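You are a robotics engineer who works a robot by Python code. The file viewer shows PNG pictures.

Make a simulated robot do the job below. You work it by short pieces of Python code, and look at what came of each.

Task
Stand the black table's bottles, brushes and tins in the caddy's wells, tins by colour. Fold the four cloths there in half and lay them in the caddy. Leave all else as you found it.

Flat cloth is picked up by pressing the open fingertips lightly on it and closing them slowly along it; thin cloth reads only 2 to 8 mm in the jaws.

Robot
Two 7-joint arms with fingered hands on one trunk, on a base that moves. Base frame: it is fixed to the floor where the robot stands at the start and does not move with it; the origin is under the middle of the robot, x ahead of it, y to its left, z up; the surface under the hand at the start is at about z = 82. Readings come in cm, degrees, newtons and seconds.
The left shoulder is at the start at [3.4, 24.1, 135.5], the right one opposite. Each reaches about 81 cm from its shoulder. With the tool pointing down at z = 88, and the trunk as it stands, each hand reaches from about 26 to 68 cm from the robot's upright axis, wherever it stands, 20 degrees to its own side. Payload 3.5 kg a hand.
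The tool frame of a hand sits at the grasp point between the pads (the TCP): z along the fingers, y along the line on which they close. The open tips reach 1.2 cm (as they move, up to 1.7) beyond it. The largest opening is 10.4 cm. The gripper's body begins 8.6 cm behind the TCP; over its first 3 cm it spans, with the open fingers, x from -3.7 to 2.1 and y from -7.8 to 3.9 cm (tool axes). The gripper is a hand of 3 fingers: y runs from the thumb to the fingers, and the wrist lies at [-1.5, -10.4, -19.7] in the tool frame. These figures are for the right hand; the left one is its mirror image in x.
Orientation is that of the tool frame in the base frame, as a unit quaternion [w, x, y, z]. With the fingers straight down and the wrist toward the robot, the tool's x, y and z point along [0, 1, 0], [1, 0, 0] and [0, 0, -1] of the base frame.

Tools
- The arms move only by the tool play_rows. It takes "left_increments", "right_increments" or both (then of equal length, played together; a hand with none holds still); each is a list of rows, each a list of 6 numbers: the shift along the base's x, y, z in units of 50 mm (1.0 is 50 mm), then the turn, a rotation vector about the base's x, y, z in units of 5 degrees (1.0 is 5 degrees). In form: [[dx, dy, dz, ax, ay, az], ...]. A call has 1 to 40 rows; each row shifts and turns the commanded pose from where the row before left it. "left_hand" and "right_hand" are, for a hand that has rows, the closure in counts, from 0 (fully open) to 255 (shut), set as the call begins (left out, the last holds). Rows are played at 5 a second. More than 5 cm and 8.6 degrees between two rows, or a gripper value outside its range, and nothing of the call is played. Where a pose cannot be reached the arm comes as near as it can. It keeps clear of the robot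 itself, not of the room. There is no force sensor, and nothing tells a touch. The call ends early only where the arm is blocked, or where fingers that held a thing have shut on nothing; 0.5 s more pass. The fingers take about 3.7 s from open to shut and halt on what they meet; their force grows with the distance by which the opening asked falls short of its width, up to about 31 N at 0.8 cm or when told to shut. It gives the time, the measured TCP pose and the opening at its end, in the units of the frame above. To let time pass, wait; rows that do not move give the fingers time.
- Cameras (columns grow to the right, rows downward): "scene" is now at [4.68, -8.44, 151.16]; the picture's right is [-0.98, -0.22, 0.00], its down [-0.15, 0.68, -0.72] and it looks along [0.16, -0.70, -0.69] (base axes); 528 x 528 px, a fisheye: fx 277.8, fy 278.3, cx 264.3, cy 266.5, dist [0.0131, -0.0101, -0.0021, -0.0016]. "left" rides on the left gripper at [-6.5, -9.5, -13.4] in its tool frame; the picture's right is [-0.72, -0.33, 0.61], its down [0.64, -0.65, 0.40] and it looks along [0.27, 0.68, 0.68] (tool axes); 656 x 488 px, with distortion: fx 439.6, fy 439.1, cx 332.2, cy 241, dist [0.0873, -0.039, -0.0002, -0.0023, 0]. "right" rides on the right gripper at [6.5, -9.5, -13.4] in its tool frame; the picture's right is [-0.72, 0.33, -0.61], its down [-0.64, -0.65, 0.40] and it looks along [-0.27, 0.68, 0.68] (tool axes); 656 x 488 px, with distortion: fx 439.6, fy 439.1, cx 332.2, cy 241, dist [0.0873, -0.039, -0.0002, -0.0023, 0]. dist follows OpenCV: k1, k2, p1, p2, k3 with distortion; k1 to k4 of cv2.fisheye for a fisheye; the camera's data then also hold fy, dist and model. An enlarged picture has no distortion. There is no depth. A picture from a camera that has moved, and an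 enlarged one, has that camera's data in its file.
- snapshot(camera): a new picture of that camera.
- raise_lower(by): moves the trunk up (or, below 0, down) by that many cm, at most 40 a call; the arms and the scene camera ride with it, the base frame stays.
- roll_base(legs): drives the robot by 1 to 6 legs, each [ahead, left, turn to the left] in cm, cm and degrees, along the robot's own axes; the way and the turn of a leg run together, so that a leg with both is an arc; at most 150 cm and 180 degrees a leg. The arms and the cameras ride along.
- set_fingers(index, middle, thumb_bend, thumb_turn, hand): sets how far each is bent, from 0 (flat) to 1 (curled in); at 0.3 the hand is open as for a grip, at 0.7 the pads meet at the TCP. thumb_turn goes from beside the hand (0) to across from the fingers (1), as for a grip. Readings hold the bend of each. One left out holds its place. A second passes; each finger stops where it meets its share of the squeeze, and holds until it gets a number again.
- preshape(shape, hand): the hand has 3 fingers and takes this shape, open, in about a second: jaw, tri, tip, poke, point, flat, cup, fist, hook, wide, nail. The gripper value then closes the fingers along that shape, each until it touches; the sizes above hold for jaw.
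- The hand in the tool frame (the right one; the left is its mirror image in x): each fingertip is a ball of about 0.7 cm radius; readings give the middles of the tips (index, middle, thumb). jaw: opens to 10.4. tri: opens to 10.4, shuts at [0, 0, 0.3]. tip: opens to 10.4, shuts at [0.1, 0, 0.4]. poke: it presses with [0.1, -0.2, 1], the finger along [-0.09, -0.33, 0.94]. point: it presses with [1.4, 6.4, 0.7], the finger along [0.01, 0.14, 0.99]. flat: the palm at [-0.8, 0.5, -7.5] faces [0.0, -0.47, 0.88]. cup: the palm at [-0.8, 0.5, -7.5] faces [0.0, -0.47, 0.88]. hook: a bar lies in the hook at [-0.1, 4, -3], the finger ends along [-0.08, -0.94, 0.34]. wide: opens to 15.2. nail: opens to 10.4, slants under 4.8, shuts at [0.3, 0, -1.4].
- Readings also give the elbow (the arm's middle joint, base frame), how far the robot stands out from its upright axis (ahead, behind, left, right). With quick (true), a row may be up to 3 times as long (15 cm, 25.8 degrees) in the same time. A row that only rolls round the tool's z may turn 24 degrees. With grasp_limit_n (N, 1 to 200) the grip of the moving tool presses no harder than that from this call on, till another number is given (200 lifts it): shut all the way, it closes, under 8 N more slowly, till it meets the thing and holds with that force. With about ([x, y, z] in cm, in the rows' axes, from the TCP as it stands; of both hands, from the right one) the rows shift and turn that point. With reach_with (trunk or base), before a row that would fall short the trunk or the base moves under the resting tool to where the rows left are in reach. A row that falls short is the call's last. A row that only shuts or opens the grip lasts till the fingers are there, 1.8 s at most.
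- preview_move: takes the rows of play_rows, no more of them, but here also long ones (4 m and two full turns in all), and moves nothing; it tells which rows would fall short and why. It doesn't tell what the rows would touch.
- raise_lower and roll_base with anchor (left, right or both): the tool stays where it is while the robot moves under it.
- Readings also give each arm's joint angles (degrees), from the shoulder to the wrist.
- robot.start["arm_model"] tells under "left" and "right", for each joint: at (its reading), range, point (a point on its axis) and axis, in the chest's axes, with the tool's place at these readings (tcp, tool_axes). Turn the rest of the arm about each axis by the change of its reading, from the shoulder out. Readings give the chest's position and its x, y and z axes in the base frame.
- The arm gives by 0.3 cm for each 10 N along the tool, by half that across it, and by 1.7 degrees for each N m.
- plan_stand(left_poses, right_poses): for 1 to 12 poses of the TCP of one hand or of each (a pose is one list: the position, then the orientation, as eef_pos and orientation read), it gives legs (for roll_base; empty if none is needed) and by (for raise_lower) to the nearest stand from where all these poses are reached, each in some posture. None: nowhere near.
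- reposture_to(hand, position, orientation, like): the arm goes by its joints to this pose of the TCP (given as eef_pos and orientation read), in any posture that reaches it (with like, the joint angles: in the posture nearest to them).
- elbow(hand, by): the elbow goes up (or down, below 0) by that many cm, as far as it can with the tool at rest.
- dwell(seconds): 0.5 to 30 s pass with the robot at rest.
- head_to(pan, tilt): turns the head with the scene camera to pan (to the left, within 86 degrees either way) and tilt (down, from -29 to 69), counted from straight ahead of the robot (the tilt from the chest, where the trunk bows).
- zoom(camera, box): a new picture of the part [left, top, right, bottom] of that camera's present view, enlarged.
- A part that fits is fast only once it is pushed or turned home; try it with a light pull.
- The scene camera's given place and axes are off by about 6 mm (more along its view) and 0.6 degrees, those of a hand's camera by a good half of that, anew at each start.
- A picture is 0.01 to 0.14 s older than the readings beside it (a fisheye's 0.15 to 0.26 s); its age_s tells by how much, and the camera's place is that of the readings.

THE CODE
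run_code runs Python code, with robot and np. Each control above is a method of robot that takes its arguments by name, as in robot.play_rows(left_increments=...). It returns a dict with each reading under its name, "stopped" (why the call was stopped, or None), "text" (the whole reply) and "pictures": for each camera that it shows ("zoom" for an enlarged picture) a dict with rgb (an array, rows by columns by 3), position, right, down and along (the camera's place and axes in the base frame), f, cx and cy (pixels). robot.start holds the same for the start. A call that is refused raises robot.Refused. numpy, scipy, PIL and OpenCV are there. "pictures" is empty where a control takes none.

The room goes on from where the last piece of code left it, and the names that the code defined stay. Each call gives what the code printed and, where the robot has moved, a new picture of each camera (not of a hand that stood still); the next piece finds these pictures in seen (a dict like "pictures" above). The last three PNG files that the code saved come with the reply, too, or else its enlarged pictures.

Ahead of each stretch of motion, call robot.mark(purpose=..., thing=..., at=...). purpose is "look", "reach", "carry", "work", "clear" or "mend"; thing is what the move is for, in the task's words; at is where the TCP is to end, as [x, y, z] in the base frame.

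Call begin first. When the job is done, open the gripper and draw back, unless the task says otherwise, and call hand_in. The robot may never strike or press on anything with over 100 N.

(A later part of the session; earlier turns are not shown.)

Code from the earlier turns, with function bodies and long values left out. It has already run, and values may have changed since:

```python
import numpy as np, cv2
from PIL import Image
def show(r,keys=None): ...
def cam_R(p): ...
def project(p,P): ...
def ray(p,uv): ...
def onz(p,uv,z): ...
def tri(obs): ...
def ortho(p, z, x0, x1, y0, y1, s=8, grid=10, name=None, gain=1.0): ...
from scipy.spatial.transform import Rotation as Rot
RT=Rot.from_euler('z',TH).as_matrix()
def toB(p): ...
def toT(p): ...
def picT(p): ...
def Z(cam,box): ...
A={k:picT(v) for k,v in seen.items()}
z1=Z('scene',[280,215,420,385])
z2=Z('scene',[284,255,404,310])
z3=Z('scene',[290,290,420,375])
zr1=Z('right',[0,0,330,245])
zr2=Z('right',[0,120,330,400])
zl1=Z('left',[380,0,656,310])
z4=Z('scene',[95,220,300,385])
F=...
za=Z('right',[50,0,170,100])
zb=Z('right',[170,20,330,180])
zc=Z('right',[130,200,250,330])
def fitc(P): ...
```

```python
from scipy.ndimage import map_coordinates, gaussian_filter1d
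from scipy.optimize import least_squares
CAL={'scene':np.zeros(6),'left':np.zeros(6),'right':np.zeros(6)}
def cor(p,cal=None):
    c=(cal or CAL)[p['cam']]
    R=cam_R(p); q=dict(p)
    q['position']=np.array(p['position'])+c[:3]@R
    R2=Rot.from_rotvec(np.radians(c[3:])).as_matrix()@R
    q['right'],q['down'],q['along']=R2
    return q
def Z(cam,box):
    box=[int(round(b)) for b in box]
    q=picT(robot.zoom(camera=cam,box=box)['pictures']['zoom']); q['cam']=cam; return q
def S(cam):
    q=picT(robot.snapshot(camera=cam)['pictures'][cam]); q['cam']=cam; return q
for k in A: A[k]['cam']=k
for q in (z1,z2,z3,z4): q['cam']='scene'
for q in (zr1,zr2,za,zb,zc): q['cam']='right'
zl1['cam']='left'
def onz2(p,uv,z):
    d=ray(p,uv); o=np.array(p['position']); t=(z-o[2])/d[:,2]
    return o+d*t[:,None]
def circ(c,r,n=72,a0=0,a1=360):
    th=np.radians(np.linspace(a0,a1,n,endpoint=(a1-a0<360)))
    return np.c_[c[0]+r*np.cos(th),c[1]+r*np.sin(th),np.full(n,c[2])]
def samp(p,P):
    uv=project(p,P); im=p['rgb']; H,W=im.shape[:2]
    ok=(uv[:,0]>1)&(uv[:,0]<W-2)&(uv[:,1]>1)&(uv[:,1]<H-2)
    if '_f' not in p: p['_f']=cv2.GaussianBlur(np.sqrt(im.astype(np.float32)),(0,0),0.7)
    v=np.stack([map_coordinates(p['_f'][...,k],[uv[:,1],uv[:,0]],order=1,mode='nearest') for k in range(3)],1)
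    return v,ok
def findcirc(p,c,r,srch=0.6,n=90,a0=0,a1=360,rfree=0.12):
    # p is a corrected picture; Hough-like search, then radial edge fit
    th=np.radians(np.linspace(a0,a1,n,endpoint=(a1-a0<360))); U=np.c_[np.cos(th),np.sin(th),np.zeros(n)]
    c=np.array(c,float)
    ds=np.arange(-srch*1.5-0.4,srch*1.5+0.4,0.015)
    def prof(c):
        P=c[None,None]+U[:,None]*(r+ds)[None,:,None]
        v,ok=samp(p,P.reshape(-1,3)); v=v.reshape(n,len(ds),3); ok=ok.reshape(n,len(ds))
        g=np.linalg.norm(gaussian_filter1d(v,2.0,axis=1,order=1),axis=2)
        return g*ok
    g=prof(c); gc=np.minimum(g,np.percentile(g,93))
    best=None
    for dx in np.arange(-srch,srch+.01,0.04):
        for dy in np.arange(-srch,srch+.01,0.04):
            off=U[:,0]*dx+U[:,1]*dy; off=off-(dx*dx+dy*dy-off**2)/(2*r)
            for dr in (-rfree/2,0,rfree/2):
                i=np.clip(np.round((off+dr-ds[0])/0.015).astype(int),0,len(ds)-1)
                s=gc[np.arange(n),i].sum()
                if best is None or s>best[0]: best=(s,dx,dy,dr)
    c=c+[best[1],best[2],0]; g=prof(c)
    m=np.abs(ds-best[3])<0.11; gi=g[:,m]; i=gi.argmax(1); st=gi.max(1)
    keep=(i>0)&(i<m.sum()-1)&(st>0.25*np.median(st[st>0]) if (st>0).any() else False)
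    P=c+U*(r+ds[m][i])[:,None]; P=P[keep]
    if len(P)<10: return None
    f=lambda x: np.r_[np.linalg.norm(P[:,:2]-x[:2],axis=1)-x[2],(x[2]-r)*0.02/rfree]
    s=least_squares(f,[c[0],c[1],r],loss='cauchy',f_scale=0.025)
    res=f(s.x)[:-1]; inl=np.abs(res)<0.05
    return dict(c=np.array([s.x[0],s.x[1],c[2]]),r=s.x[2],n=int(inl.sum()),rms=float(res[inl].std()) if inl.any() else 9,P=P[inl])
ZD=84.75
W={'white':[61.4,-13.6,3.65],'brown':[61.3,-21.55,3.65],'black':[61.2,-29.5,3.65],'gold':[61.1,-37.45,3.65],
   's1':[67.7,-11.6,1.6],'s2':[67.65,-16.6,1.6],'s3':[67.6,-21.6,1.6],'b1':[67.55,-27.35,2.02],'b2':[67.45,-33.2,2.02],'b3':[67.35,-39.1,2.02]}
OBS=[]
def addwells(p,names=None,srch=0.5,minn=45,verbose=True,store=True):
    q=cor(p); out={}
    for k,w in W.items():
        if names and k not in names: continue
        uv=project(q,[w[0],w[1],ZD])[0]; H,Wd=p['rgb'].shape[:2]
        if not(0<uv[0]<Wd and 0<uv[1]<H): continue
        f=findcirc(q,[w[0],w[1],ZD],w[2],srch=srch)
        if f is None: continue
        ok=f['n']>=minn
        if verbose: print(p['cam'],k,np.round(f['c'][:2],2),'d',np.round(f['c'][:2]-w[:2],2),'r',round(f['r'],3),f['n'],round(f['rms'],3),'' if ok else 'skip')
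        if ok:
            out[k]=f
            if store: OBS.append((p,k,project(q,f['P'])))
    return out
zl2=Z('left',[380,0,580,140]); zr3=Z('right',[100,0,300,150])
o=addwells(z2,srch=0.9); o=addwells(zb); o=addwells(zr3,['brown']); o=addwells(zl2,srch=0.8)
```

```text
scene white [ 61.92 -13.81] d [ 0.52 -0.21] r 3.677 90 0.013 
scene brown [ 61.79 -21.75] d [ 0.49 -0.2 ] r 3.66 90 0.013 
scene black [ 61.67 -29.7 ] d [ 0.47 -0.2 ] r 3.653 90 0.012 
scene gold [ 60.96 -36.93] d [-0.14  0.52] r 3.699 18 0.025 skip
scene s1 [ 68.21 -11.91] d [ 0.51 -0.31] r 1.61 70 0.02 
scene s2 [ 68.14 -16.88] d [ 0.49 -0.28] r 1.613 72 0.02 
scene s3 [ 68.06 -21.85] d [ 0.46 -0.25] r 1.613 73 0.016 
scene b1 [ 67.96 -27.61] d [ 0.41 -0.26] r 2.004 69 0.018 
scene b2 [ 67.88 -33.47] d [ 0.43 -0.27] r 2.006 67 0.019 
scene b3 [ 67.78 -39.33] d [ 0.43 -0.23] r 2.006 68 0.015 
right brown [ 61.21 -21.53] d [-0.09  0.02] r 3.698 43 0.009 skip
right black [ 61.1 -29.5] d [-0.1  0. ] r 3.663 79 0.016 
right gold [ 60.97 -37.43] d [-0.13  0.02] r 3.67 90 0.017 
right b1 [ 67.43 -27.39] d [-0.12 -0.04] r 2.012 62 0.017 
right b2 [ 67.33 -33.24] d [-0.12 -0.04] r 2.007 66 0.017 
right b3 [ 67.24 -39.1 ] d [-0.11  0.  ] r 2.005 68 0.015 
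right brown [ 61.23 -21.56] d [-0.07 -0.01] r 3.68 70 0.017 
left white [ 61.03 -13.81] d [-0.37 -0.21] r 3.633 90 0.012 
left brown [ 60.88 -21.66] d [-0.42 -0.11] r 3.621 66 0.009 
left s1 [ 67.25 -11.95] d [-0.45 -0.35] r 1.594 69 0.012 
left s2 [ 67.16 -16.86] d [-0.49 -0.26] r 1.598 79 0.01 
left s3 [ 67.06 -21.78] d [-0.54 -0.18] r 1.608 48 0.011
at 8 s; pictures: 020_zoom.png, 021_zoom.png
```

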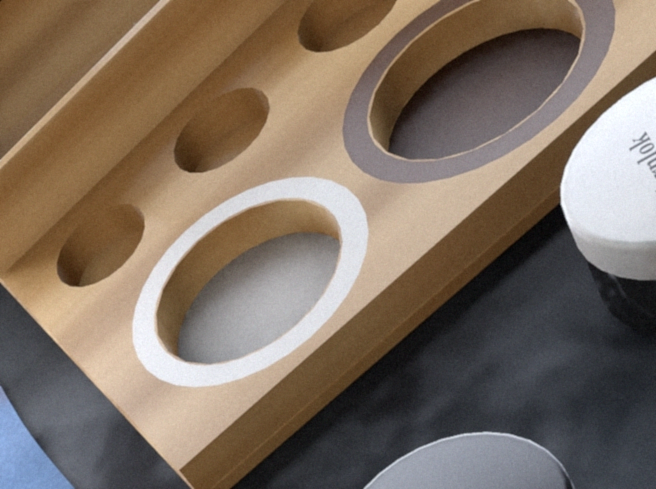

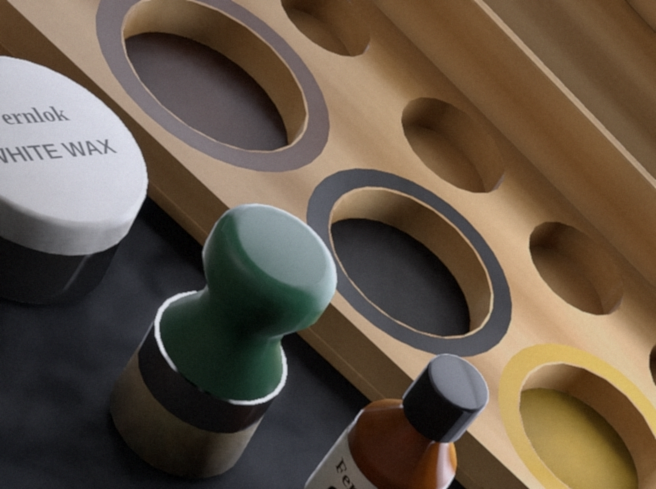

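```python
WN=list(W); RTYPE={k:(0 if k in('white','brown','black','gold') else 1 if k[0]=='s' else 2) for k in WN}
PTS=[]  # (name,[(pic,uv)])
def shotkey(p): return (p['cam'],)+tuple(np.round(p['position'],2))+tuple(np.round(p['along'],3))
def BA(verbose=True):
    global ZD,SHOT
    cams=['scene','left','right']
    keys=sorted({shotkey(o[0]) for o in OBS})
    pre=[]
    for p,k,uv in OBS:
        uv=uv[::max(1,len(uv)//16)]
        d=ray(p,uv)@cam_R(p).T
        pre.append((cams.index(p['cam']),keys.index(shotkey(p)),np.array(p['position']),cam_R(p),d,WN.index(k),RTYPE[k]))
    x0=np.r_[np.concatenate([CAL[c] for c in cams]),np.array([W[k][:2] for k in WN]).ravel(),[W['white'][2],W['s1'][2],W['b1'][2]],ZD,np.zeros(6*len(keys))]
    sig=np.r_[[.35,.35,.5],[.35]*3,[.2,.2,.3],[.2]*3,[.2,.2,.3],[.2]*3]
    ss=np.array([([.12,.12,.12,.08,.08,.08] if k[0]=='scene' else [.04,.04,.04,.04,.04,.04]) for k in keys]).ravel()
    def f(x):
        c=x[:18].reshape(3,6); w=x[18:38].reshape(10,2); r=x[38:41]; z=x[41]; sh=x[42:].reshape(-1,6)
        out=[x[:18]/sig,x[42:]/ss]
        for ci,si,o,R,d,wi,ri in pre:
            cc=c[ci]+sh[si]
            o2=o+cc[:3]@R; R2=Rot.from_rotvec(np.radians(cc[3:])).as_matrix()@R
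            dd=d@R2; P=o2+dd*((z-o2[2])/dd[:,2])[:,None]
            out.append((np.linalg.norm(P[:,:2]-w[wi],axis=1)-r[ri])/0.035)
        return np.concatenate(out)
    s=least_squares(f,x0,loss='soft_l1',f_scale=2.0)
    x=s.x; cov=np.linalg.pinv(s.jac.T@s.jac); sd=np.sqrt(np.diag(cov))
    for i,c in enumerate(cams): CAL[c]=x[6*i:6*i+6].copy()
    for i,k in enumerate(WN): W[k]=[x[18+2*i],x[19+2*i],x[38+RTYPE[k]]]
    ZD=x[41]; SHOT={k:x[42+6*i:48+6*i] for i,k in enumerate(keys)}
    if verbose:
        for i,c in enumerate(cams): print(c,np.round(CAL[c],2),'+-',np.round(sd[6*i:6*i+6],2))
        print({k:np.round(v,2).tolist() for k,v in W.items()}); print('ZD',round(ZD,2),'+-',round(sd[41],2),'well sd',np.round(sd[18:20],2),'rms',np.round(np.std(s.fun[18+len(ss):])*0.035,3))
BA()
def quatT(Rm):  # tool rotation in T -> base quaternion wxyz
    q=Rot.from_matrix(RT@Rm).as_quat(); return [float(q[3]),float(q[0]),float(q[1]),float(q[2])]
R0=np.array([[0,1,0],[1,0,0],[0,0,-1.]])
def RY(yaw=0,tilt=0,roll=0):
    # yaw about up (left +); tilt: fingers swing forward along tool y
    return Rot.from_euler('z',yaw,degrees=True).as_matrix()@Rot.from_euler('y',-tilt,degrees=True).as_matrix()@Rot.from_euler('x',roll,degrees=True).as_matrix()@R0
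def pose(p,Rm): return [float(v) for v in toB(p)]+quatT(Rm)
for yaw in (0,30,60):
    ps=[pose(p,RY(yaw)) for p in ([67.5,-39,90],[67.5,-11.6,91],[67.5,-39,100],[39.5,-38,85],[39.5,-11,89],[39.5,-11,100])]
    r=robot.plan_stand(right_poses=ps); print(yaw,r['text'])
```

```text
scene [-0.02  0.2   0.13  0.38 -0.12 -0.  ] +- [0.24 0.24 0.32 0.15 0.16 0.15]
left [ 0.01  0.   -0.08  0.12 -0.13  0.07] +- [0.16 0.16 0.22 0.13 0.13 0.12]
right [ 0.04 -0.06  0.03  0.43  0.14  0.09] +- [0.17 0.17 0.22 0.14 0.13 0.12]
{'white': [61.09, -13.88, 3.64], 'brown': [60.95, -21.79, 3.64], 'black': [60.83, -29.69, 3.64], 'gold': [60.7, -37.6, 3.64], 's1': [67.32, -12.01, 1.6], 's2': [67.23, -16.94, 1.6], 's3': [67.16, -21.87, 1.6], 'b1': [67.07, -27.61, 1.99], 'b2': [66.98, -33.44, 1.99], 'b3': [66.89, -39.27, 1.99]}
ZD 84.55 +- 0.37 well sd [0.41 0.18] rms 0.013
0 legs: [[0.0, -15.0, 0.0], [0.0, 0.0, 30.0]]
by: -10.0
30 legs: [[7.5, -15.0, 0.0], [0.0, 0.0, 30.0]]
by: 0.0
60 legs: [[7.5, -15.0, 0.0], [0.0, 0.0, 30.0]]
by: 0.0
at 8 s; pictures: scene
```

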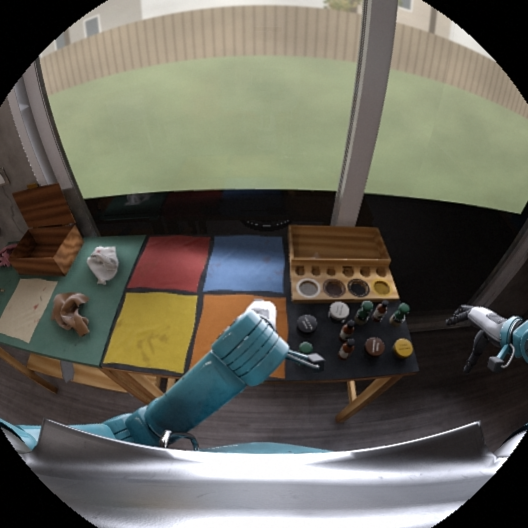

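```python
AM=robot.start['arm_model']
def FK(side,q):
    m=AM[side]; Rr=np.eye(3); t=np.zeros(3); pts=[]
    for i in range(7):
        p=np.array(m['point'][i]); ax=np.array(m['axis'][i]); ax=ax/np.linalg.norm(ax)
        pts.append(Rr@p+t)
        Ri=Rot.from_rotvec(ax*np.radians(q[i]-m['at'][i])).as_matrix()
        t=t+Rr@(p-Ri@p); Rr=Rr@Ri
    return Rr@np.array(m['tcp'])+t, Rr@np.array(m['tool_axes']).T, np.array(pts)
LAST=r0=robot.start
def state(r):
    st={}
    for s in ('left','right'):
        q=r[s+'_orientation']
        st[s]=(toT(r[s+'_eef_pos']),RT.T@Rot.from_quat([q[1],q[2],q[3],q[0]]).as_matrix())
    st['chest']=(toT(r['chest position']),RT.T@np.array(r['chest axes']).T)
    return st
def IK(side,p,Rm,chest,q0):
    c,C=chest; pc=C.T@(np.array(p)-c); Rc=C.T@Rm
    lo,hi=np.array(AM[side]['range']).T
    q0=np.clip(q0,lo+3.01,hi-3.01)
    def f(q):
        t,Rr,_=FK(side,q)
        return np.r_[t-pc,Rot.from_matrix(Rr@Rc.T).as_rotvec()*20,(q-q0)*0.001]
    s=least_squares(f,q0,bounds=(lo+3,hi-3))
    return s.x,float(np.linalg.norm(s.fun[:6])),FK(side,s.x)[2]@C.T+c
def draw(p,curves,name=None,col=(0,255,0),im=None,sc=1):
    if im is None:
        im=np.ascontiguousarray(p['rgb']).copy()
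        if sc!=1: im=cv2.resize(im,None,fx=sc,fy=sc,interpolation=cv2.INTER_CUBIC)
    for P in curves:
        uv=(project(p,P)+0.5)*sc-0.5
        for u in uv:
            if 0<=u[0]<im.shape[1] and 0<=u[1]<im.shape[0]: cv2.circle(im,(int(round(u[0])),int(round(u[1]))),1,col,-1)
    if name: Image.fromarray(im).save(name)
    return im
def side(p,c,z0=81,z1=93,w=3.5,s=45,gain=1.5):
    # view on the vertical plane through the axis c, facing the camera
    d=np.array(c[:2])-p['position'][:2]; d/=np.linalg.norm(d); e=np.array([d[1],-d[0],0])
    H=int((z1-z0)*s); Wd=int(2*w*s)
    zz=z1-(np.arange(H)+.5)/s; ww=-w+(np.arange(Wd)+.5)/s
    Zg,Wg=np.meshgrid(zz,ww,indexing='ij')
    P=np.array([c[0],c[1],0])+Wg[...,None]*e+Zg[...,None]*np.array([0,0,1])
    uv=project(p,P.reshape(-1,3)).astype(np.float32)
    im=cv2.remap(p['rgb'],uv[:,0].reshape(H,Wd),uv[:,1].reshape(H,Wd),cv2.INTER_CUBIC)
    im=np.ascontiguousarray((255*(im/255.)**(1/gain)).astype(np.uint8)); ov=im.copy()
    for z in np.arange(np.ceil(z0),z1): cv2.line(ov,(0,int((z1-z)*s)),(Wd,int((z1-z)*s)),(255,255,255),1)
    for x in np.arange(-np.floor(w),w): cv2.line(ov,(int((x+w)*s),0),(int((x+w)*s),H),(0,255,0) if x==0 else (255,255,255),1)
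    im=cv2.addWeighted(ov,.3,im,.7,0)
    for z in np.arange(np.ceil(z0),z1): cv2.putText(im,str(int(z)),(2,int((z1-z)*s)-2),0,.4,(255,255,0),1)
    return im
for k in ['white lid','brown lid','gold lid','table FR','bottle mid cap','bottle far cap','brush mid top','brush right top','tray FR top','tray BR top','orange FarR']:
    print(k,*tri([(cor(p),uv) for p,uv in F[k]]))
zr4=Z('right',[120,50,250,190]); zr5=Z('right',[0,10,130,140])
zs5=Z('scene',[345,292,415,330])
ims=[side(cor(zr4),[51.0,-28.5],z0=80),side(cor(zr4),[51.3,-33.8],z0=80,w=2.5),side(cor(zr5),[45.2,-22.5],z0=80,w=2.5),side(cor(zr5),[52.1,-21.7],z0=80)]
Image.fromarray(np.hstack(ims)).save('o1.png')
```

```text
white lid [ 51.97 -21.68  85.89] [0.05, 0.11, 0.15]
brown lid [ 40.22 -29.67  85.63] [0.08, 0.08]
gold lid [ 39.09 -38.1   86.04] [0.02, 0.02]
table FR [ 32.89 -43.38  82.26] [0.0, 0.0]
bottle mid cap [ 44.96 -22.46  90.85] [0.06, 0.06]
bottle far cap [ 50.9  -33.73  90.78] [0.01, 0.01]
brush mid top [ 50.68 -28.48  90.1 ] [0.04, 0.04]
brush right top [ 49.   -39.46  90.39] [0.07, 0.07]
tray FR top [ 69.22 -42.25  87.84] [0.14, 0.14]
tray BR top [ 86.01 -42.85  87.41] [0.06, 0.06]
orange FarR [58.9  -7.06 82.62] [0.01, 0.01]
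at 8 s; pictures: o1.png
```

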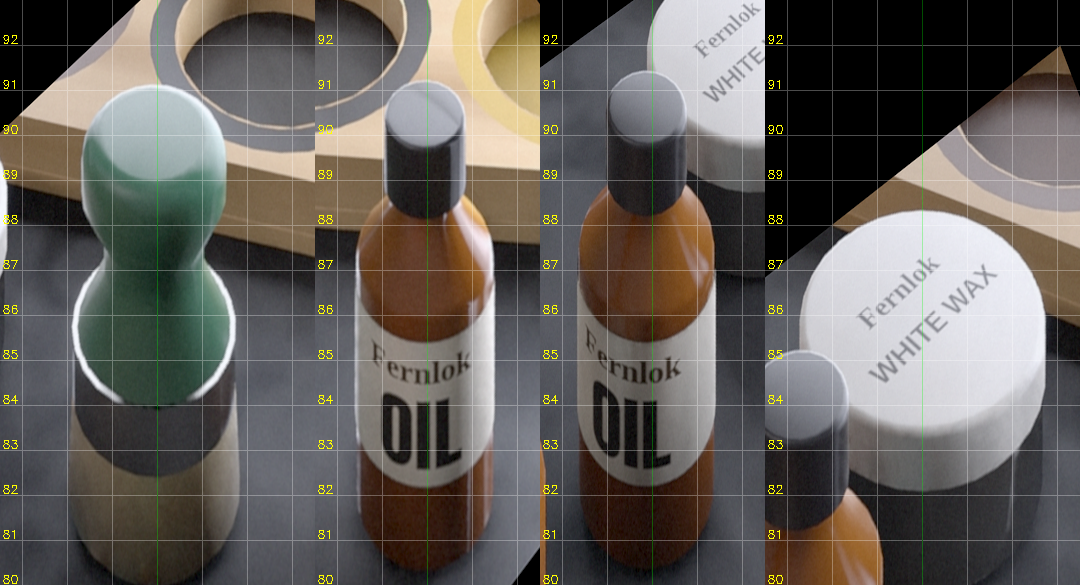

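```python
def upd(r,pr=True):
    global LAST,ST
    LAST=r; ST=state(r)
    if pr: rep()
    return r
def ypr(Rm):
    e=Rot.from_matrix(Rm@R0.T).as_euler('ZYX',degrees=True); return np.round([e[0],-e[1],e[2]],1)
def rep():
    r=LAST
    print('t',r['t'],'stopped:',r['stopped'])
    for s in ('left','right'): print(' ',s,np.round(ST[s][0],2),ypr(ST[s][1]),'open',r[s+'_opening'],'elbow',np.round(toT(r[s+'_elbow']),0),r[s+'_joint angles'])
    print('  chest',np.round(ST['chest'][0],2),'pitch',round(float(np.degrees(np.arcsin(-ST['chest'][1][2,0]))),1),'base',np.round(toT(r['robot x, y, heading'][:2]+[0])[:2],1),r['robot x, y, heading'][2],'out',r['stands out'])
def mark(purpose,thing,p): robot.mark(purpose=purpose,thing=thing,at=[float(v) for v in np.round(toB(p),1)])
mark('reach','bottles',[39.7,-21.5,96])
r=upd(robot.roll_base(legs=[[5,-5,0]]))
r=upd(robot.raise_lower(by=-10,anchor='both'))
print(r['trunk travel left (down, up)'])
```

```text
t 10.0 stopped: None
  left [ 39.85  -5.53 101.45] [-0.2 -0.   0. ] open 10.36 elbow [ 17.  16. 106.] [14.9, -0.3, -52.7, 120.2, -20.0, -104.2, 45.0]
  right [ 35.1  -47.19 103.86] [-0.   0.  -0.2] open 10.36 elbow [ -3. -54. 121.] [-43.8, 50.5, 36.8, 134.4, 49.5, -61.8, 17.5]
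  chest [  6.59  -5.28 135.56] pitch 2.2 base [ 5.2 -5.6] -20.8 out [42.0, 24.0, 31.0, 56.0]
t 11.4 stopped: None
  left [ 39.91  -5.6  101.54] [-0.2  0.1 -0.1] open 10.36 elbow [ 20.  14. 102.] [19.8, -4.3, -52.4, 125.7, -20.7, -114.4, 41.0]
  right [ 35.13 -47.25 103.88] [-0.   0.  -0.2] open 10.36 elbow [ -2. -54. 118.] [-44.4, 51.6, 48.1, 139.4, 57.5, -69.1, 18.1]
  chest [  7.41  -5.35 130.69] pitch 3.5 base [ 5.2 -5.6] -20.8 out [42.0, 24.0, 30.0, 56.0]
[-40.0, 35.4]
at 11 s; pictures: scene, right, left
```

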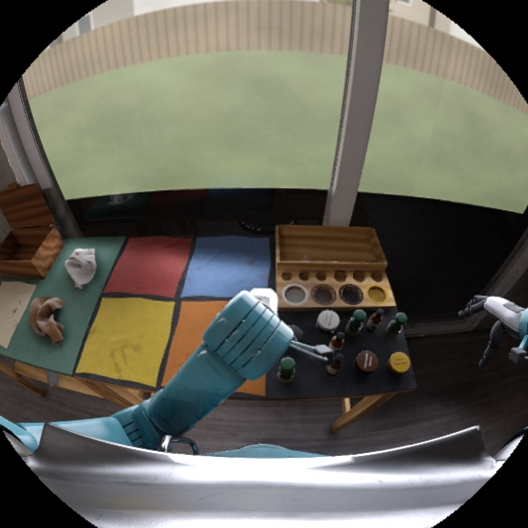

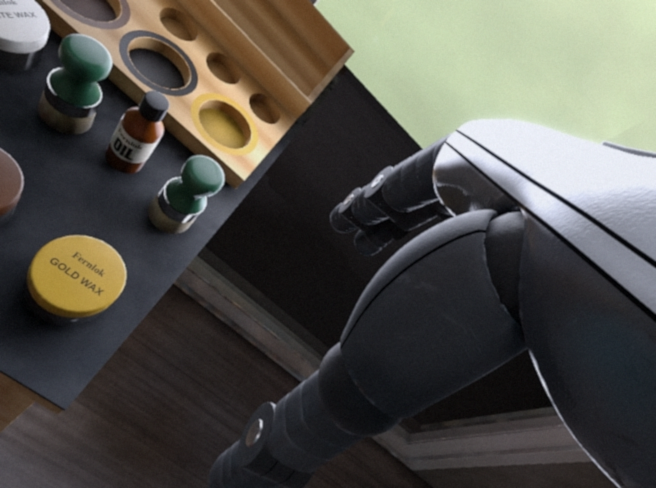

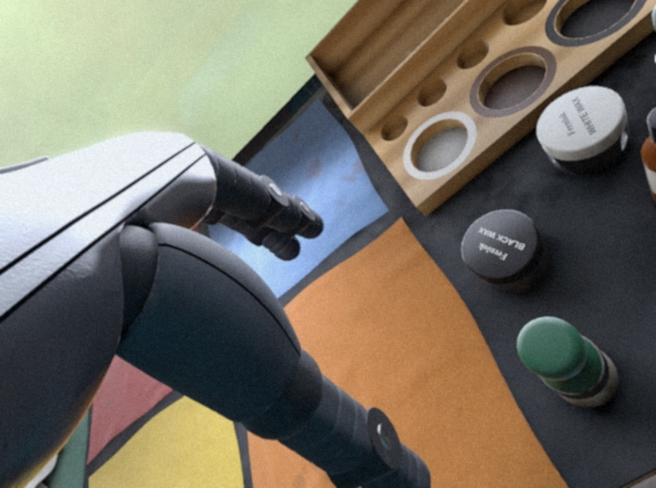

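```python
print(LAST['text'][:600])
def zoomat(cam,P,rad,snap=None):
    p=cor(snap if snap is not None else S(cam)); P=np.atleast_2d(P)
    pts=np.vstack([P+np.array(d)*rad for d in ([1,0,0],[-1,0,0],[0,1,0],[0,-1,0],[.7,.7,0],[.7,-.7,0],[-.7,.7,0],[-.7,-.7,0])])
    uv=project(p,pts); H,Wd=p['rgb'].shape[:2]
    uv=uv[uv[:,0]>-5000]
    b=[max(0,uv[:,0].min()),max(0,uv[:,1].min()),min(Wd,uv[:,0].max()),min(H,uv[:,1].max())]
    if b[2]-b[0]<12 or b[3]-b[1]<12: return None
    return Z(cam,b)
def calshot(cam,names=None,srch=0.3,verbose=False):
    p=S(cam); q=cor(p); H,Wd=p['rgb'].shape[:2]
    vis=[k for k in (names or WN) if (lambda u:0<u[0]<Wd and 0<u[1]<H)(project(q,[W[k][0],W[k][1],ZD])[0])]
    if not vis: return
    zz=zoomat(cam,[[W[k][0],W[k][1],ZD] for k in vis],4.3,p)
    o=addwells(zz,vis,srch=srch,verbose=verbose)
    print(cam,{k:np.round(f['c'][:2]-W[k][:2],2).tolist() for k,f in o.items()})
    return zz
for c in ('scene','left','right'): calshot(c,srch=0.4)
BA()
q0=np.array(LAST['right_joint angles'])
for yaw in (15,30,45,60):
    print(yaw,[round(IK('right',p,RY(yaw),ST['chest'],np.array([40,30,0,60,0,-50,0.]))[1],1) for p in ([67,-39.3,90],[67,-39.3,99],[67.3,-12,91],[67.3,-12,100],[67.2,-22,100],[39,-38,85],[39,-11,89],[39,-11,100])])
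```

```text
t: 11.4
left_eef_pos: [-0.24, -96.31, 101.54]
left_orientation: [0.001, 0.823, 0.569, 0.0]
left_opening: 10.36
left_shape: jaw
left_bend: [0.3, 0.3, 0.3, 0.97]
left_fingertips: [[-0.68, 5.76, 0.32], [1.03, 5.91, 0.45], [0.01, -5.86, 0.19]]
left_joint angles: [19.8, -4.3, -52.4, 125.7, -20.7, -114.4, 41.0]
left_elbow: [-12.4, -70.7, 102.4]
left hand out of reach, approached as far as the arm can: row 1
right_eef_pos: [-19.3, -133.65, 103.88]
right_orientation: [0.001, 0.822, 0.57, -0.001]
right_opening: 10.36
right_shape: jaw
right_bend: [0.3, 0.3, 0.3, 0.97]
right_fingertips: [[0.62, 5.75, 0.3
scene {'white': [0.13, -0.13], 'brown': [0.12, -0.14], 'black': [0.11, -0.15], 'gold': [0.1, -0.16], 's1': [0.15, -0.14], 's2': [0.15, -0.15], 's3': [0.13, -0.16], 'b1': [0.12, -0.16], 'b2': [0.1, -0.17], 'b3': [0.1, -0.18]}
left {'white': [0.1, -0.04], 'brown': [0.09, -0.03], 'black': [0.1, -0.01], 's1': [0.09, -0.04], 's2': [0.1, -0.04], 's3': [0.1, -0.04], 'b1': [0.09, -0.01]}
right {'black': [0.04, -0.04], 'gold': [0.04, -0.04], 'b1': [0.04, -0.04], 'b2': [0.04, -0.04], 'b3': [0.04, -0.03]}
scene [-0.12  0.23  0.13  0.4  -0.14  0.07] +- [0.2  0.2  0.25 0.11 0.13 0.13]
left [-0.05  0.05 -0.06  0.15 -0.25  0.07] +- [0.15 0.15 0.21 0.11 0.11 0.11]
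right [ 0.12 -0.    0.11  0.48  0.18  0.13] +- [0.16 0.16 0.2  0.12 0.11 0.1 ]
{'white': [61.27, -13.91, 3.65], 'brown': [61.15, -21.85, 3.65], 'black': [61.02, -29.79, 3.65], 'gold': [60.9, -37.74, 3.65], 's1': [67.52, -12.03, 1.61], 's2': [67.45, -16.98, 1.61], 's3': [67.37, -21.94, 1.61], 'b1': [67.28, -27.7, 2.0], 'b2': [67.2, -33.55, 2.0], 'b3': [67.12, -39.41, 2.0]}
ZD 84.32 +- 0.27 well sd [0.28 0.17] rms 0.013
15 [0.0, 0.0, 0.0, 0.0, 0.0, 0.0, 0.0, 0.0]
30 [0.0, 0.0, 0.0, 0.0, 0.0, 0.0, 0.0, 0.0]
45 [0.1, 0.0, 0.0, 0.0, 0.0, 0.0, 0.0, 0.0]
60 [1.8, 0.1, 0.0, 0.0, 0.0, 0.0, 0.0, 0.0]
at 11 s; pictures: 033_zoom.png, 035_zoom.png, 037_zoom.png
```

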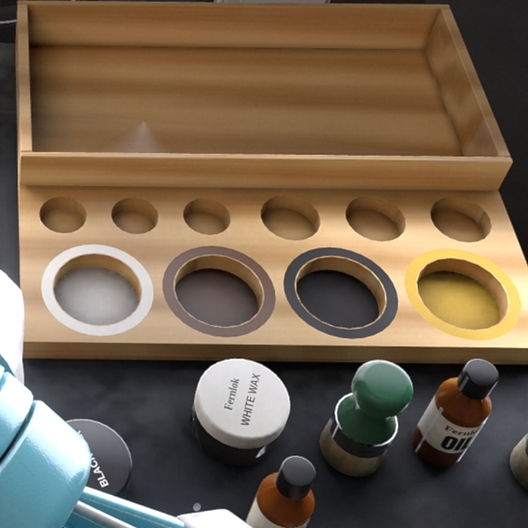

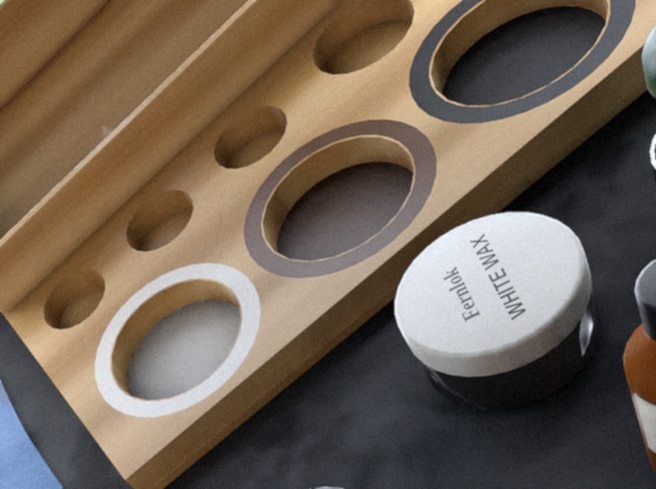

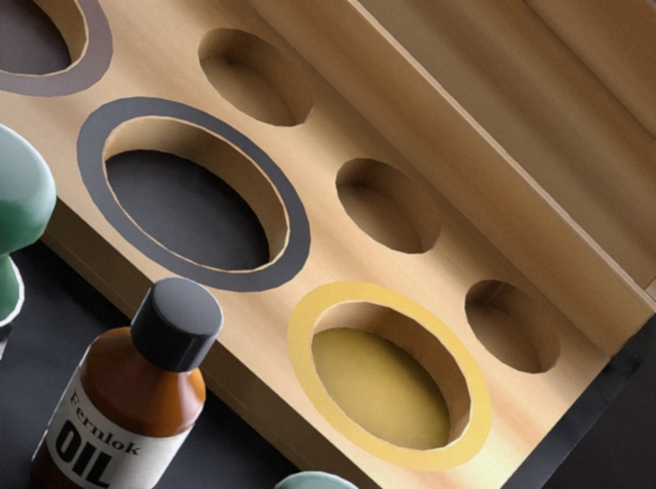

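```python
from scipy.spatial.transform import Slerp
def dense(ways,blend):
    # ways: [(p,R)], corners rounded; returns positions, rotations and path measure
    P=[np.array(w[0],float) for w in ways]; n=len(P)
    pts=[P[0]]; us=[0.]
    def seg(a,b,ua,ub):
        for t in np.linspace(0,1,40)[1:]: pts.append(a+(b-a)*t); us.append(ua+(ub-ua)*t)
    cur=P[0]; cu=0.
    for i in range(1,n-1):
        l0=np.linalg.norm(P[i]-P[i-1])+1e-9; l1=np.linalg.norm(P[i+1]-P[i])+1e-9
        b=blend[i-1] if hasattr(blend,'__len__') else blend
        b0=min(b,l0*0.5); b1=min(b,l1*0.5)
        a=P[i]+(P[i-1]-P[i])*b0/l0; c=P[i]+(P[i+1]-P[i])*b1/l1
        ua=i-b0/l0; uc=i+b1/l1
        seg(cur,a,cu,ua)
        for t in np.linspace(0,1,30)[1:]:
            pts.append((1-t)**2*a+2*t*(1-t)*P[i]+t*t*c); us.append((1-t)**2*ua+2*t*(1-t)*i+t*t*uc)
        cur=c; cu=uc
    seg(cur,P[-1],cu,n-1)
    pts=np.array(pts); us=np.clip(us,0,n-1)
    Rs=Slerp(np.arange(n),Rot.from_matrix(np.array([w[1] for w in ways])))(us)
    return pts,Rs
def timing(pts,Rs,v,v0,v1,acc):
    ds=np.maximum(np.linalg.norm(np.diff(pts,axis=0),axis=1),np.degrees((Rs[1:]*Rs[:-1].inv()).magnitude())*v/7.0)+1e-9
    s=np.r_[0,np.cumsum(ds)]; sm=(s[1:]+s[:-1])/2
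    vel=np.minimum(v,np.minimum(np.sqrt(v0**2+2*acc*sm),np.sqrt(v1**2+2*acc*0.6*(s[-1]-sm))))
    return np.r_[0,np.cumsum(ds/vel)]
def resample(pts,Rs,t,N):
    tt=np.linspace(0,t[-1],N+1)
    P=np.stack([np.interp(tt,t,pts[:,k]) for k in range(3)],1)
    return P,Slerp(t,Rs)(np.clip(tt,0,t[-1]))
def torows(P,Rs):
    d=np.diff(P,axis=0)@RT.T/5.0
    w=np.degrees((Rs[1:]*Rs[:-1].inv()).as_rotvec())@RT.T/5.0
    return np.round(np.c_[d,w],5).tolist()
def cnt(op): return int(np.clip(round(255*(1-op/10.4)),0,255))
def plan(left=None,right=None,v=4.0,v0=1.0,v1=0.6,acc=1.3,blend=4,nmin=1,hold=0):
    D={}
    for s,w in (('left',left),('right',right)):
        if w is None: continue
        ways=[ST[s]]
        for x in w:
            if isinstance(x,tuple): ways.append((np.array(x[0],float),x[1]))
            else: ways.append((np.array(x,float),ways[-1][1]))
        pts,Rs=dense(ways,blend); D[s]=(pts,Rs,timing(pts,Rs,v,v0,v1,acc))
    N=max(nmin,max(int(np.ceil(d[2][-1]-1e-6)) for d in D.values()))
    return {s+'_increments':torows(*resample(*d,N))+[[0.]*6]*hold for s,d in D.items()}
def play(kw,pr=True,**ex):
    n=len(next(iter(kw.values())))
    for i in range(0,n,40):
        r=robot.play_rows(**{k:v[i:i+40] for k,v in kw.items()},**ex)
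        upd(r,False)
        odd=[l for l in r['text'].split('\n') if any(w in l for w in ('reach','short','block','touch','nothing','stopp','near'))]
        if odd: print('!!',odd)
        if r['stopped'] or odd: break
    if pr: rep()
    return r
def go(left=None,right=None,lo=None,ro=None,lim=None,pr=True,**kw):
    ex={}
    if lo is not None: ex['left_hand']=cnt(lo)
    if ro is not None: ex['right_hand']=cnt(ro)
    if lim is not None: ex['grasp_limit_n']=lim
    return play(plan(left,right,**kw),pr=pr,**ex)
def prev(left=None,right=None,**kw):
    print(robot.preview_move(**{k:v[:40] for k,v in plan(left,right,**kw).items()})['text'])
print(onz(cor(z3),[(220,275),(217,208),(346,140)],90.55), onz(cor(z3),[(58,289),(276,147),(428,163)],89.9))
L=[([46,30,101],RY(-10))]; Rr=[([37,-35,103],RY(22)),([39.7,-21.5,96.5],RY(45))]
prev(L,Rr)
```

```text
[[ 39.97 -21.6   90.55]
 [ 45.18 -22.54  90.55]
 [ 51.05 -33.8   90.55]] [[ 39.28 -10.4   89.9 ]
 [ 50.84 -28.53  89.9 ]
 [ 49.38 -39.78  89.9 ]]
right hand would fall short: row 4 (row 4: joint 4 at its end (1 is at the shoulder); short by 1.1 cm and 2.0 degrees; another posture of the arm reaches the last pose; with reach_with the robot looks for a place from which the rows are in reach)
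left fingertips at the last pose, as now bent (base frame): [[22.6, -68.5, 100.6], [23.5, -67.1, 100.5], [12.8, -62.1, 100.7]]
right fingertips at the last pose, as now bent (base frame): [[-1.0, -108.2, 96.1], [-0.2, -109.7, 96.0], [-11.4, -113.6, 96.3]]
at 11 s; pictures: scene
```

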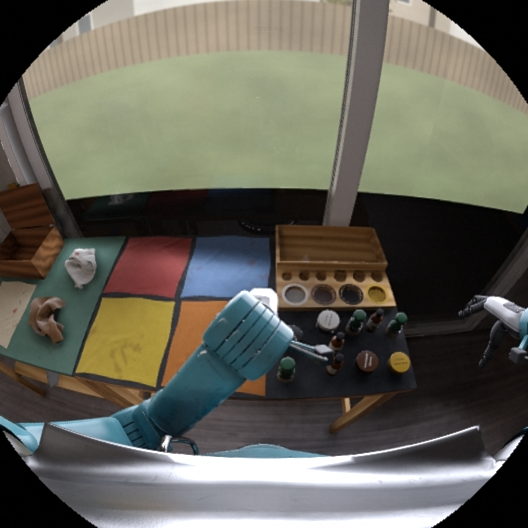

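```python
Rr=[([43,-37,99],RY(22)),([40,-21.6,96],RY(45))]
t=robot.preview_move(**plan(L,Rr,blend=8))['text']; print(t)
if 'short' not in t:
    mark('reach','bottle',[40,-21.6,96])
    go(L,Rr,ro=4.2,blend=8)
    print(LAST['right_fingertips'])
```

```text
every row is in reach
left fingertips at the last pose, as now bent (base frame): [[22.6, -68.5, 100.6], [23.5, -67.1, 100.5], [12.8, -62.1, 100.7]]
right fingertips at the last pose, as now bent (base frame): [[-0.7, -108.4, 95.6], [0.1, -109.9, 95.5], [-11.1, -113.8, 95.7]]
t 14.2 stopped: None
  left [ 45.98  30.02 100.89] [-9.8 -0.1 -0.1] open 10.36 elbow [ 12.  39. 108.] [1.6, 40.8, 11.2, 125.4, 44.3, -84.3, 7.0]
  right [ 39.98 -21.59  95.92] [44.9 -0.1  0.1] open 4.09 elbow [ 16. -51. 110.] [15.4, 48.8, -34.6, 133.0, 42.5, -68.5, 9.9]
  chest [  7.46  -5.37 130.57] pitch 3.5 base [ 5.2 -5.6] -20.8 out [48.0, 24.0, 51.0, 53.0]
[[0.64, 2.79, 0.41], [-1.11, 2.8, 0.35], [0.04, -2.82, 0.32]]
at 14 s; pictures: scene, right, left
```

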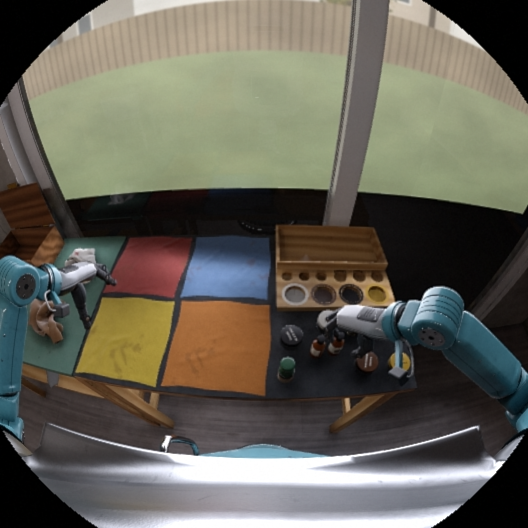

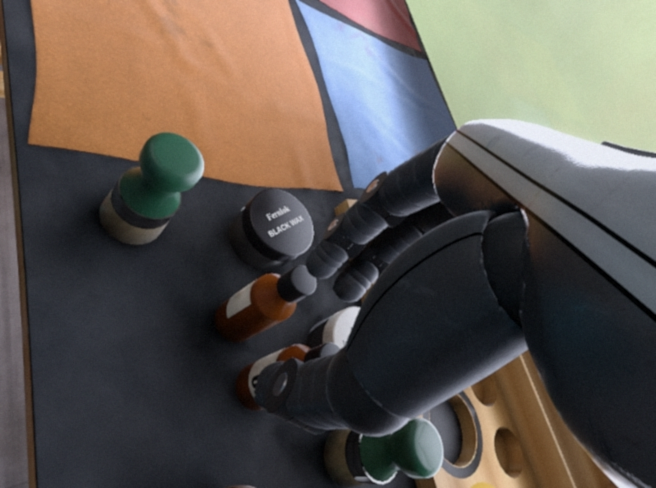

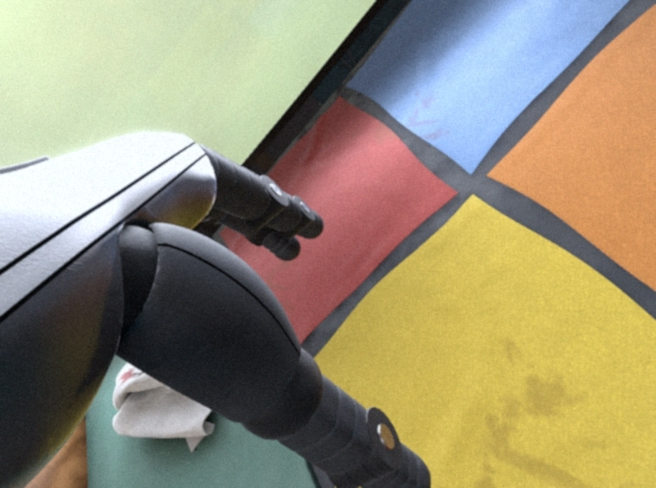

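```python
s=Z('scene',[275,295,395,395]); h=Z('right',[90,110,450,488])
cur=[circ([39.97,-21.6,90.55],.88,24),circ([39.97,-21.6,82],1.5,24),circ([45.18,-22.54,90.55],.88,24),circ([45.18,-22.54,82],1.5,24),circ([39.28,-10.4,89.9],1.3,24),circ([50.84,-28.53,89.9],1.3,24)]
a=draw(cor(s),cur,'o1.png',sc=1.5); a=draw(cor(h),cur,'o2.png',sc=1.5)
```

```text
at 15 s; pictures: o1.png, o2.png
```

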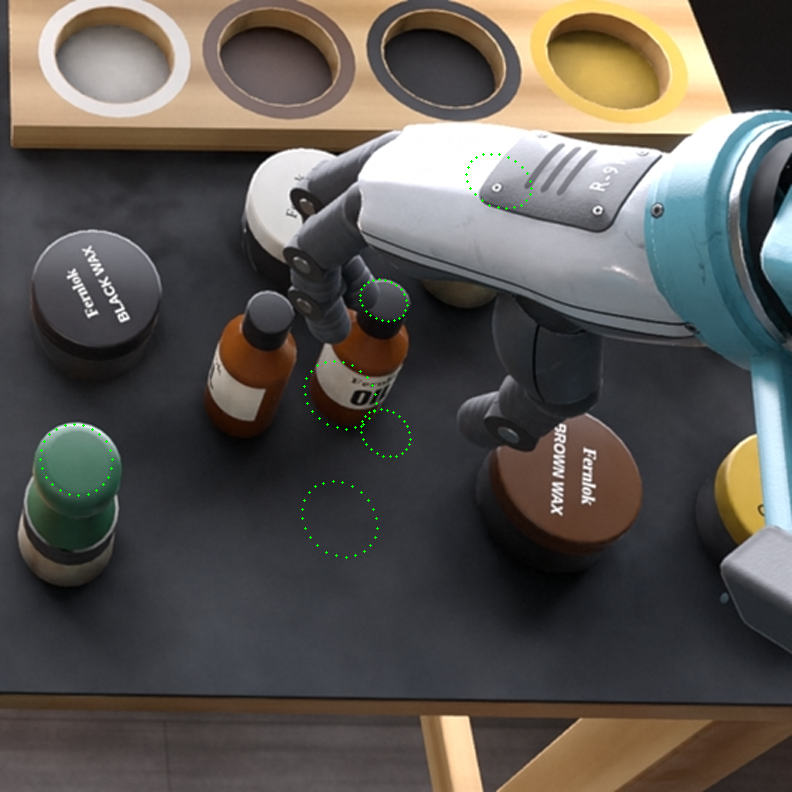

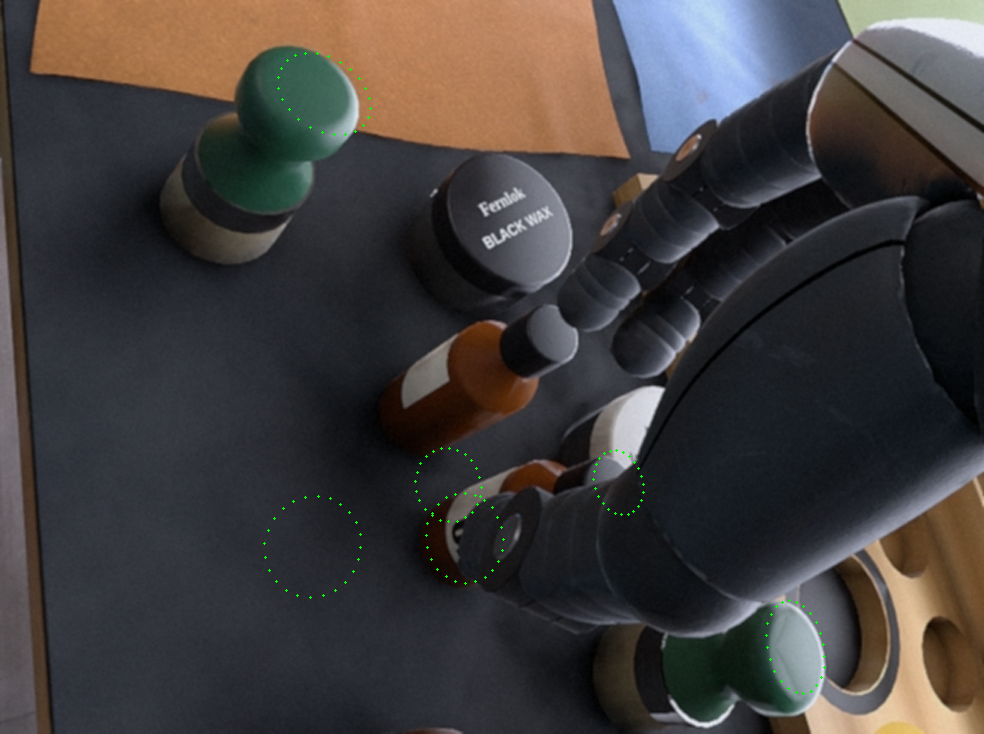

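```python
SH={'bottle':dict(rb=1.5,zb=0.12,l0=1.8,l1=5.0,zs=5.6,c0=7.0,c1=8.6,rc=0.88),
    'brush':dict(r0=1.87,zb=0.1,r1=1.78,f0=2.1,f1=3.7,rf=1.8,zt=7.9,rt=1.25,rk=1.6,zk=7.1),
    'tin':dict(rb=2.6,zb=0.15,l0=2.6,l1=3.6,rl=2.7)}
def elems(kind,s):
    if kind=='bottle':
        return [('sil',0.4,s['rb'],s['zs']-0.2,s['rb'],22),('front',s['zb'],s['rb']-0.03,20),('front',s['l0'],s['rb'],14),('front',s['l1'],s['rb'],14),
                ('sil',s['c0']+.1,s['rc'],s['c1']-.2,s['rc'],6),('front',s['c0'],s['rc'],10),('back',s['c1'],s['rc']-0.03,10)]
    if kind=='brush':
        return [('sil',0.3,s['r0'],s['f0']-.1,s['r1'],10),('front',s['zb'],s['r0'],24),('front',s['f0'],s['rf'],22),('sil',s['f0']+.1,s['rf'],s['f1']-.1,s['rf'],8),('front',s['f1'],s['rf'],22),
                ('back',s['zt'],s['rt'],10),('sil',s['zk']-.2,s['rk'],s['zk']+.2,s['rk'],3)]
    if kind=='tin':
        return [('sil',0.4,s['rb'],s['l0']-.3,s['rb'],8),('front',s['zb'],s['rb'],26),('front',s['l0'],s['rl'],30),('sil',s['l0']+.1,s['rl'],s['l1']-.1,s['rl'],4),('back',s['l1'],s['rl']-.03,30)]
def oframe(x):
    n=np.array([np.tan(np.radians(x[3])),np.tan(np.radians(x[4])),1.]); n/=np.linalg.norm(n)
    e1=np.array([1.,0,0])-n*n[0]; e1/=np.linalg.norm(e1)
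    return np.array(x[:3]),np.array([e1,np.cross(n,e1),n])
def opts(kind,s,x,p):
    B,E=oframe(x); c=(p['position']-B)@E.T; az=np.arctan2(c[1],c[0]); D=np.hypot(c[0],c[1])
    P=[];T=[];I=[]
    for j,e in enumerate(elems(kind,s)):
        if e[0]=='sil':
            _,z0,r0,z1,r1,n=e; z=np.linspace(z0,z1,n); r=np.linspace(r0,r1,n); k=(r1-r0)/(z1-z0)
            a=np.arccos(np.clip((r+k*(c[2]-z))/D,-1,1))
            for sg in (1,-1):
                th=az+sg*a; P.append(np.c_[r*np.cos(th),r*np.sin(th),z]); T.append(np.c_[k*np.cos(th),k*np.sin(th),np.ones(n)]); I+=[j]*n
        else:
            _,z,r,n=e; a=np.arccos(np.clip(r/D,-1,1))
            th=az+np.linspace(-a+.15,a-.15,n) if e[0]=='front' else az+np.linspace(a+.1,2*np.pi-a-.1,n)
            P.append(np.c_[r*np.cos(th),r*np.sin(th),np.full(n,z)]); T.append(np.c_[-np.sin(th),np.cos(th),np.zeros(n)]); I+=[j]*n
    return np.vstack(P)@E+B,np.vstack(T)@E,np.array(I)
def gradprof(p,uv,nrm,offs):
    if '_f' not in p: p['_f']=cv2.GaussianBlur(np.sqrt(p['rgb'].astype(np.float32)),(0,0),0.7)
    H,Wd=p['rgb'].shape[:2]; tg=np.c_[-nrm[:,1],nrm[:,0]]; v=0
    for t in (-2,0,2):
        Q=uv[:,None]+nrm[:,None]*offs[...,None]+tg[:,None]*t
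        v=v+np.stack([map_coordinates(p['_f'][...,k],[Q[...,1],Q[...,0]],order=1,mode='nearest') for k in range(3)],-1)/3
    ok=(Q[...,0]>2)&(Q[...,0]<Wd-3)&(Q[...,1]>2)&(Q[...,1]<H-3)
    return np.linalg.norm(gaussian_filter1d(v,1.5,axis=1,order=1),axis=2)*ok
def track(kind,x,pics,sig=(1,1,.05,.1,.1),free=(),rng=(0.35,0.2,0.12,0.1),name='o1.png',shape=None,pr=True,skip=()):
    s=dict(shape or SH[kind]); x0=np.array(x,float); x=x0.copy(); s0=np.array([s[k] for k in free]); sig=np.array(sig,float)
    for R_ in rng:
        M=[]
        for p in pics:
            P,T,I=opts(kind,s,x,p); uv=project(p,P); t2=project(p,P+T*.05)-uv; t2/=np.linalg.norm(t2,axis=1,keepdims=True)+1e-9
            nr=np.c_[-t2[:,1],t2[:,0]]; ppc=p['f']/((P-p['position'])@p['along'])
            o=np.arange(-R_-.05,R_+.051,0.012); g=gradprof(p,uv,nr,o[None]*ppc[:,None])
            gw=g*np.exp(-.5*(o/R_)**2)[None]; i=gw.argmax(1); st=g[np.arange(len(i)),i]
            ok=(i>2)&(i<len(o)-3)&(st>0.03)&~np.isin(I,skip)
            M.append((p,uv+nr*(o[i]*ppc)[:,None],nr,ppc,ok*np.sqrt(np.minimum(st,.15)/.15)))
        def f(y):
            s2=dict(s); s2.update(zip(free,y[5:])); out=[]
            for p,tg,nr,ppc,w in M:
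                rr=((project(p,opts(kind,s2,y[:5],p)[0])-tg)*nr).sum(1)/ppc/(R_*0.25)
                out.append(w*np.sign(rr)*np.sqrt(np.log1p(rr*rr))*0.8)
            return np.concatenate(out+[(y[:5]-x0)/sig,(y[5:]-s0)/0.3])
        so=least_squares(f,np.r_[x,[s[k] for k in free]]); x=so.x[:5]; s.update(zip(free,so.x[5:]))
    inl=[]
    for p,tg,nr,ppc,w in M:
        rr=((project(p,opts(kind,s,x,p)[0])-tg)*nr).sum(1)/ppc; inl.append(int(((np.abs(rr)<.04)&(w>0)).sum()))
    sd=np.sqrt(np.diag(np.linalg.pinv(so.jac.T@so.jac)))
    if pr: print(kind,np.round(x,2),'sd',np.round(sd[:5],2),'inl',inl,'of',len(w),{k:round(s[k],2) for k in free})
    if name:
        ims=[]
        for p in pics:
            g=dict(p); g['rgb']=(255*(p['rgb']/255.)**0.7).astype(np.uint8)
            im=draw(g,[opts(kind,s,x,p)[0]]); ims.append(cv2.resize(im,(int(im.shape[1]*520/im.shape[0]),520)))
        Image.fromarray(np.hstack(ims)).save(name)
    return x,s
HT={'bottle':8.7,'brush':8.2,'tin':3.9}
def views(kind,x,cams=('right','scene'),rad=None):
    rad=rad or (3.6 if kind=='tin' else 2.6)
    out=[]
    for c in cams:
        z=zoomat(c,[x[:3],np.array(x[:3])+[0,0,HT[kind]]],rad)
        if z is not None: out.append(z)
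    return out
for c in ('scene','right'): calshot(c)
BA()
print(tri([(cor(s),(268/1.5,311/1.5)),(cor(h),(551/1.5,333/1.5))]))
X,_=tri([(cor(s),(268/1.5,311/1.5)),(cor(h),(551/1.5,333/1.5))])
x=[X[0],X[1],X[2]-8.6,0,0]
V=views('bottle',x)
x,sh=track('bottle',x,[cor(v) for v in V],sig=(1,1,1,.1,.1),free=('rb','l0','l1','c0','c1','rc'))
```

```text
scene {'white': [0.05, -0.06], 'brown': [0.05, -0.06], 'black': [0.04, -0.06], 'gold': [0.03, -0.06], 's1': [0.06, -0.06], 's2': [0.05, -0.07], 's3': [0.05, -0.07], 'b1': [0.04, -0.07], 'b2': [0.04, -0.07], 'b3': [0.02, -0.07]}
right {'black': [-0.39, -0.04], 's2': [0.03, 0.04], 'b2': [-0.39, -0.04]}
scene [ 0.29  0.33  0.1   0.53 -0.07  0.04] +- [0.16 0.2  0.2  0.1  0.12 0.12]
left [ 0.2  -0.01 -0.38  0.19 -0.3   0.01] +- [0.15 0.12 0.19 0.12 0.1  0.11]
right [0.43 0.22 0.04 0.51 0.55 0.28] +- [0.15 0.12 0.18 0.11 0.11 0.11]
{'white': [60.73, -14.19, 3.62], 'brown': [60.6, -22.07, 3.62], 'black': [60.46, -29.96, 3.62], 'gold': [60.36, -37.84, 3.62], 's1': [66.93, -12.32, 1.6], 's2': [66.85, -17.24, 1.6], 's3': [66.77, -22.17, 1.6], 'b1': [66.67, -27.87, 1.98], 'b2': [66.59, -33.68, 1.98], 'b3': [66.5, -39.49, 1.98]}
ZD 84.58 +- 0.27 well sd [0.26 0.16] rms 0.018
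(array([ 44.44, -18.35,  90.49]), [0.03, 0.03])
bottle [ 4.435e+01 -1.838e+01  8.217e+01  1.000e-02  0.000e+00] sd [0.01 0.01 0.03 0.09 0.06] inl [107, 106] of 124 {'rb': np.float64(1.5), 'l0': np.float64(1.94), 'l1': np.float64(5.02), 'c0': np.float64(6.97), 'c1': np.float64(8.58), 'rc': np.float64(0.87)}
at 15 s; pictures: o1.png
```

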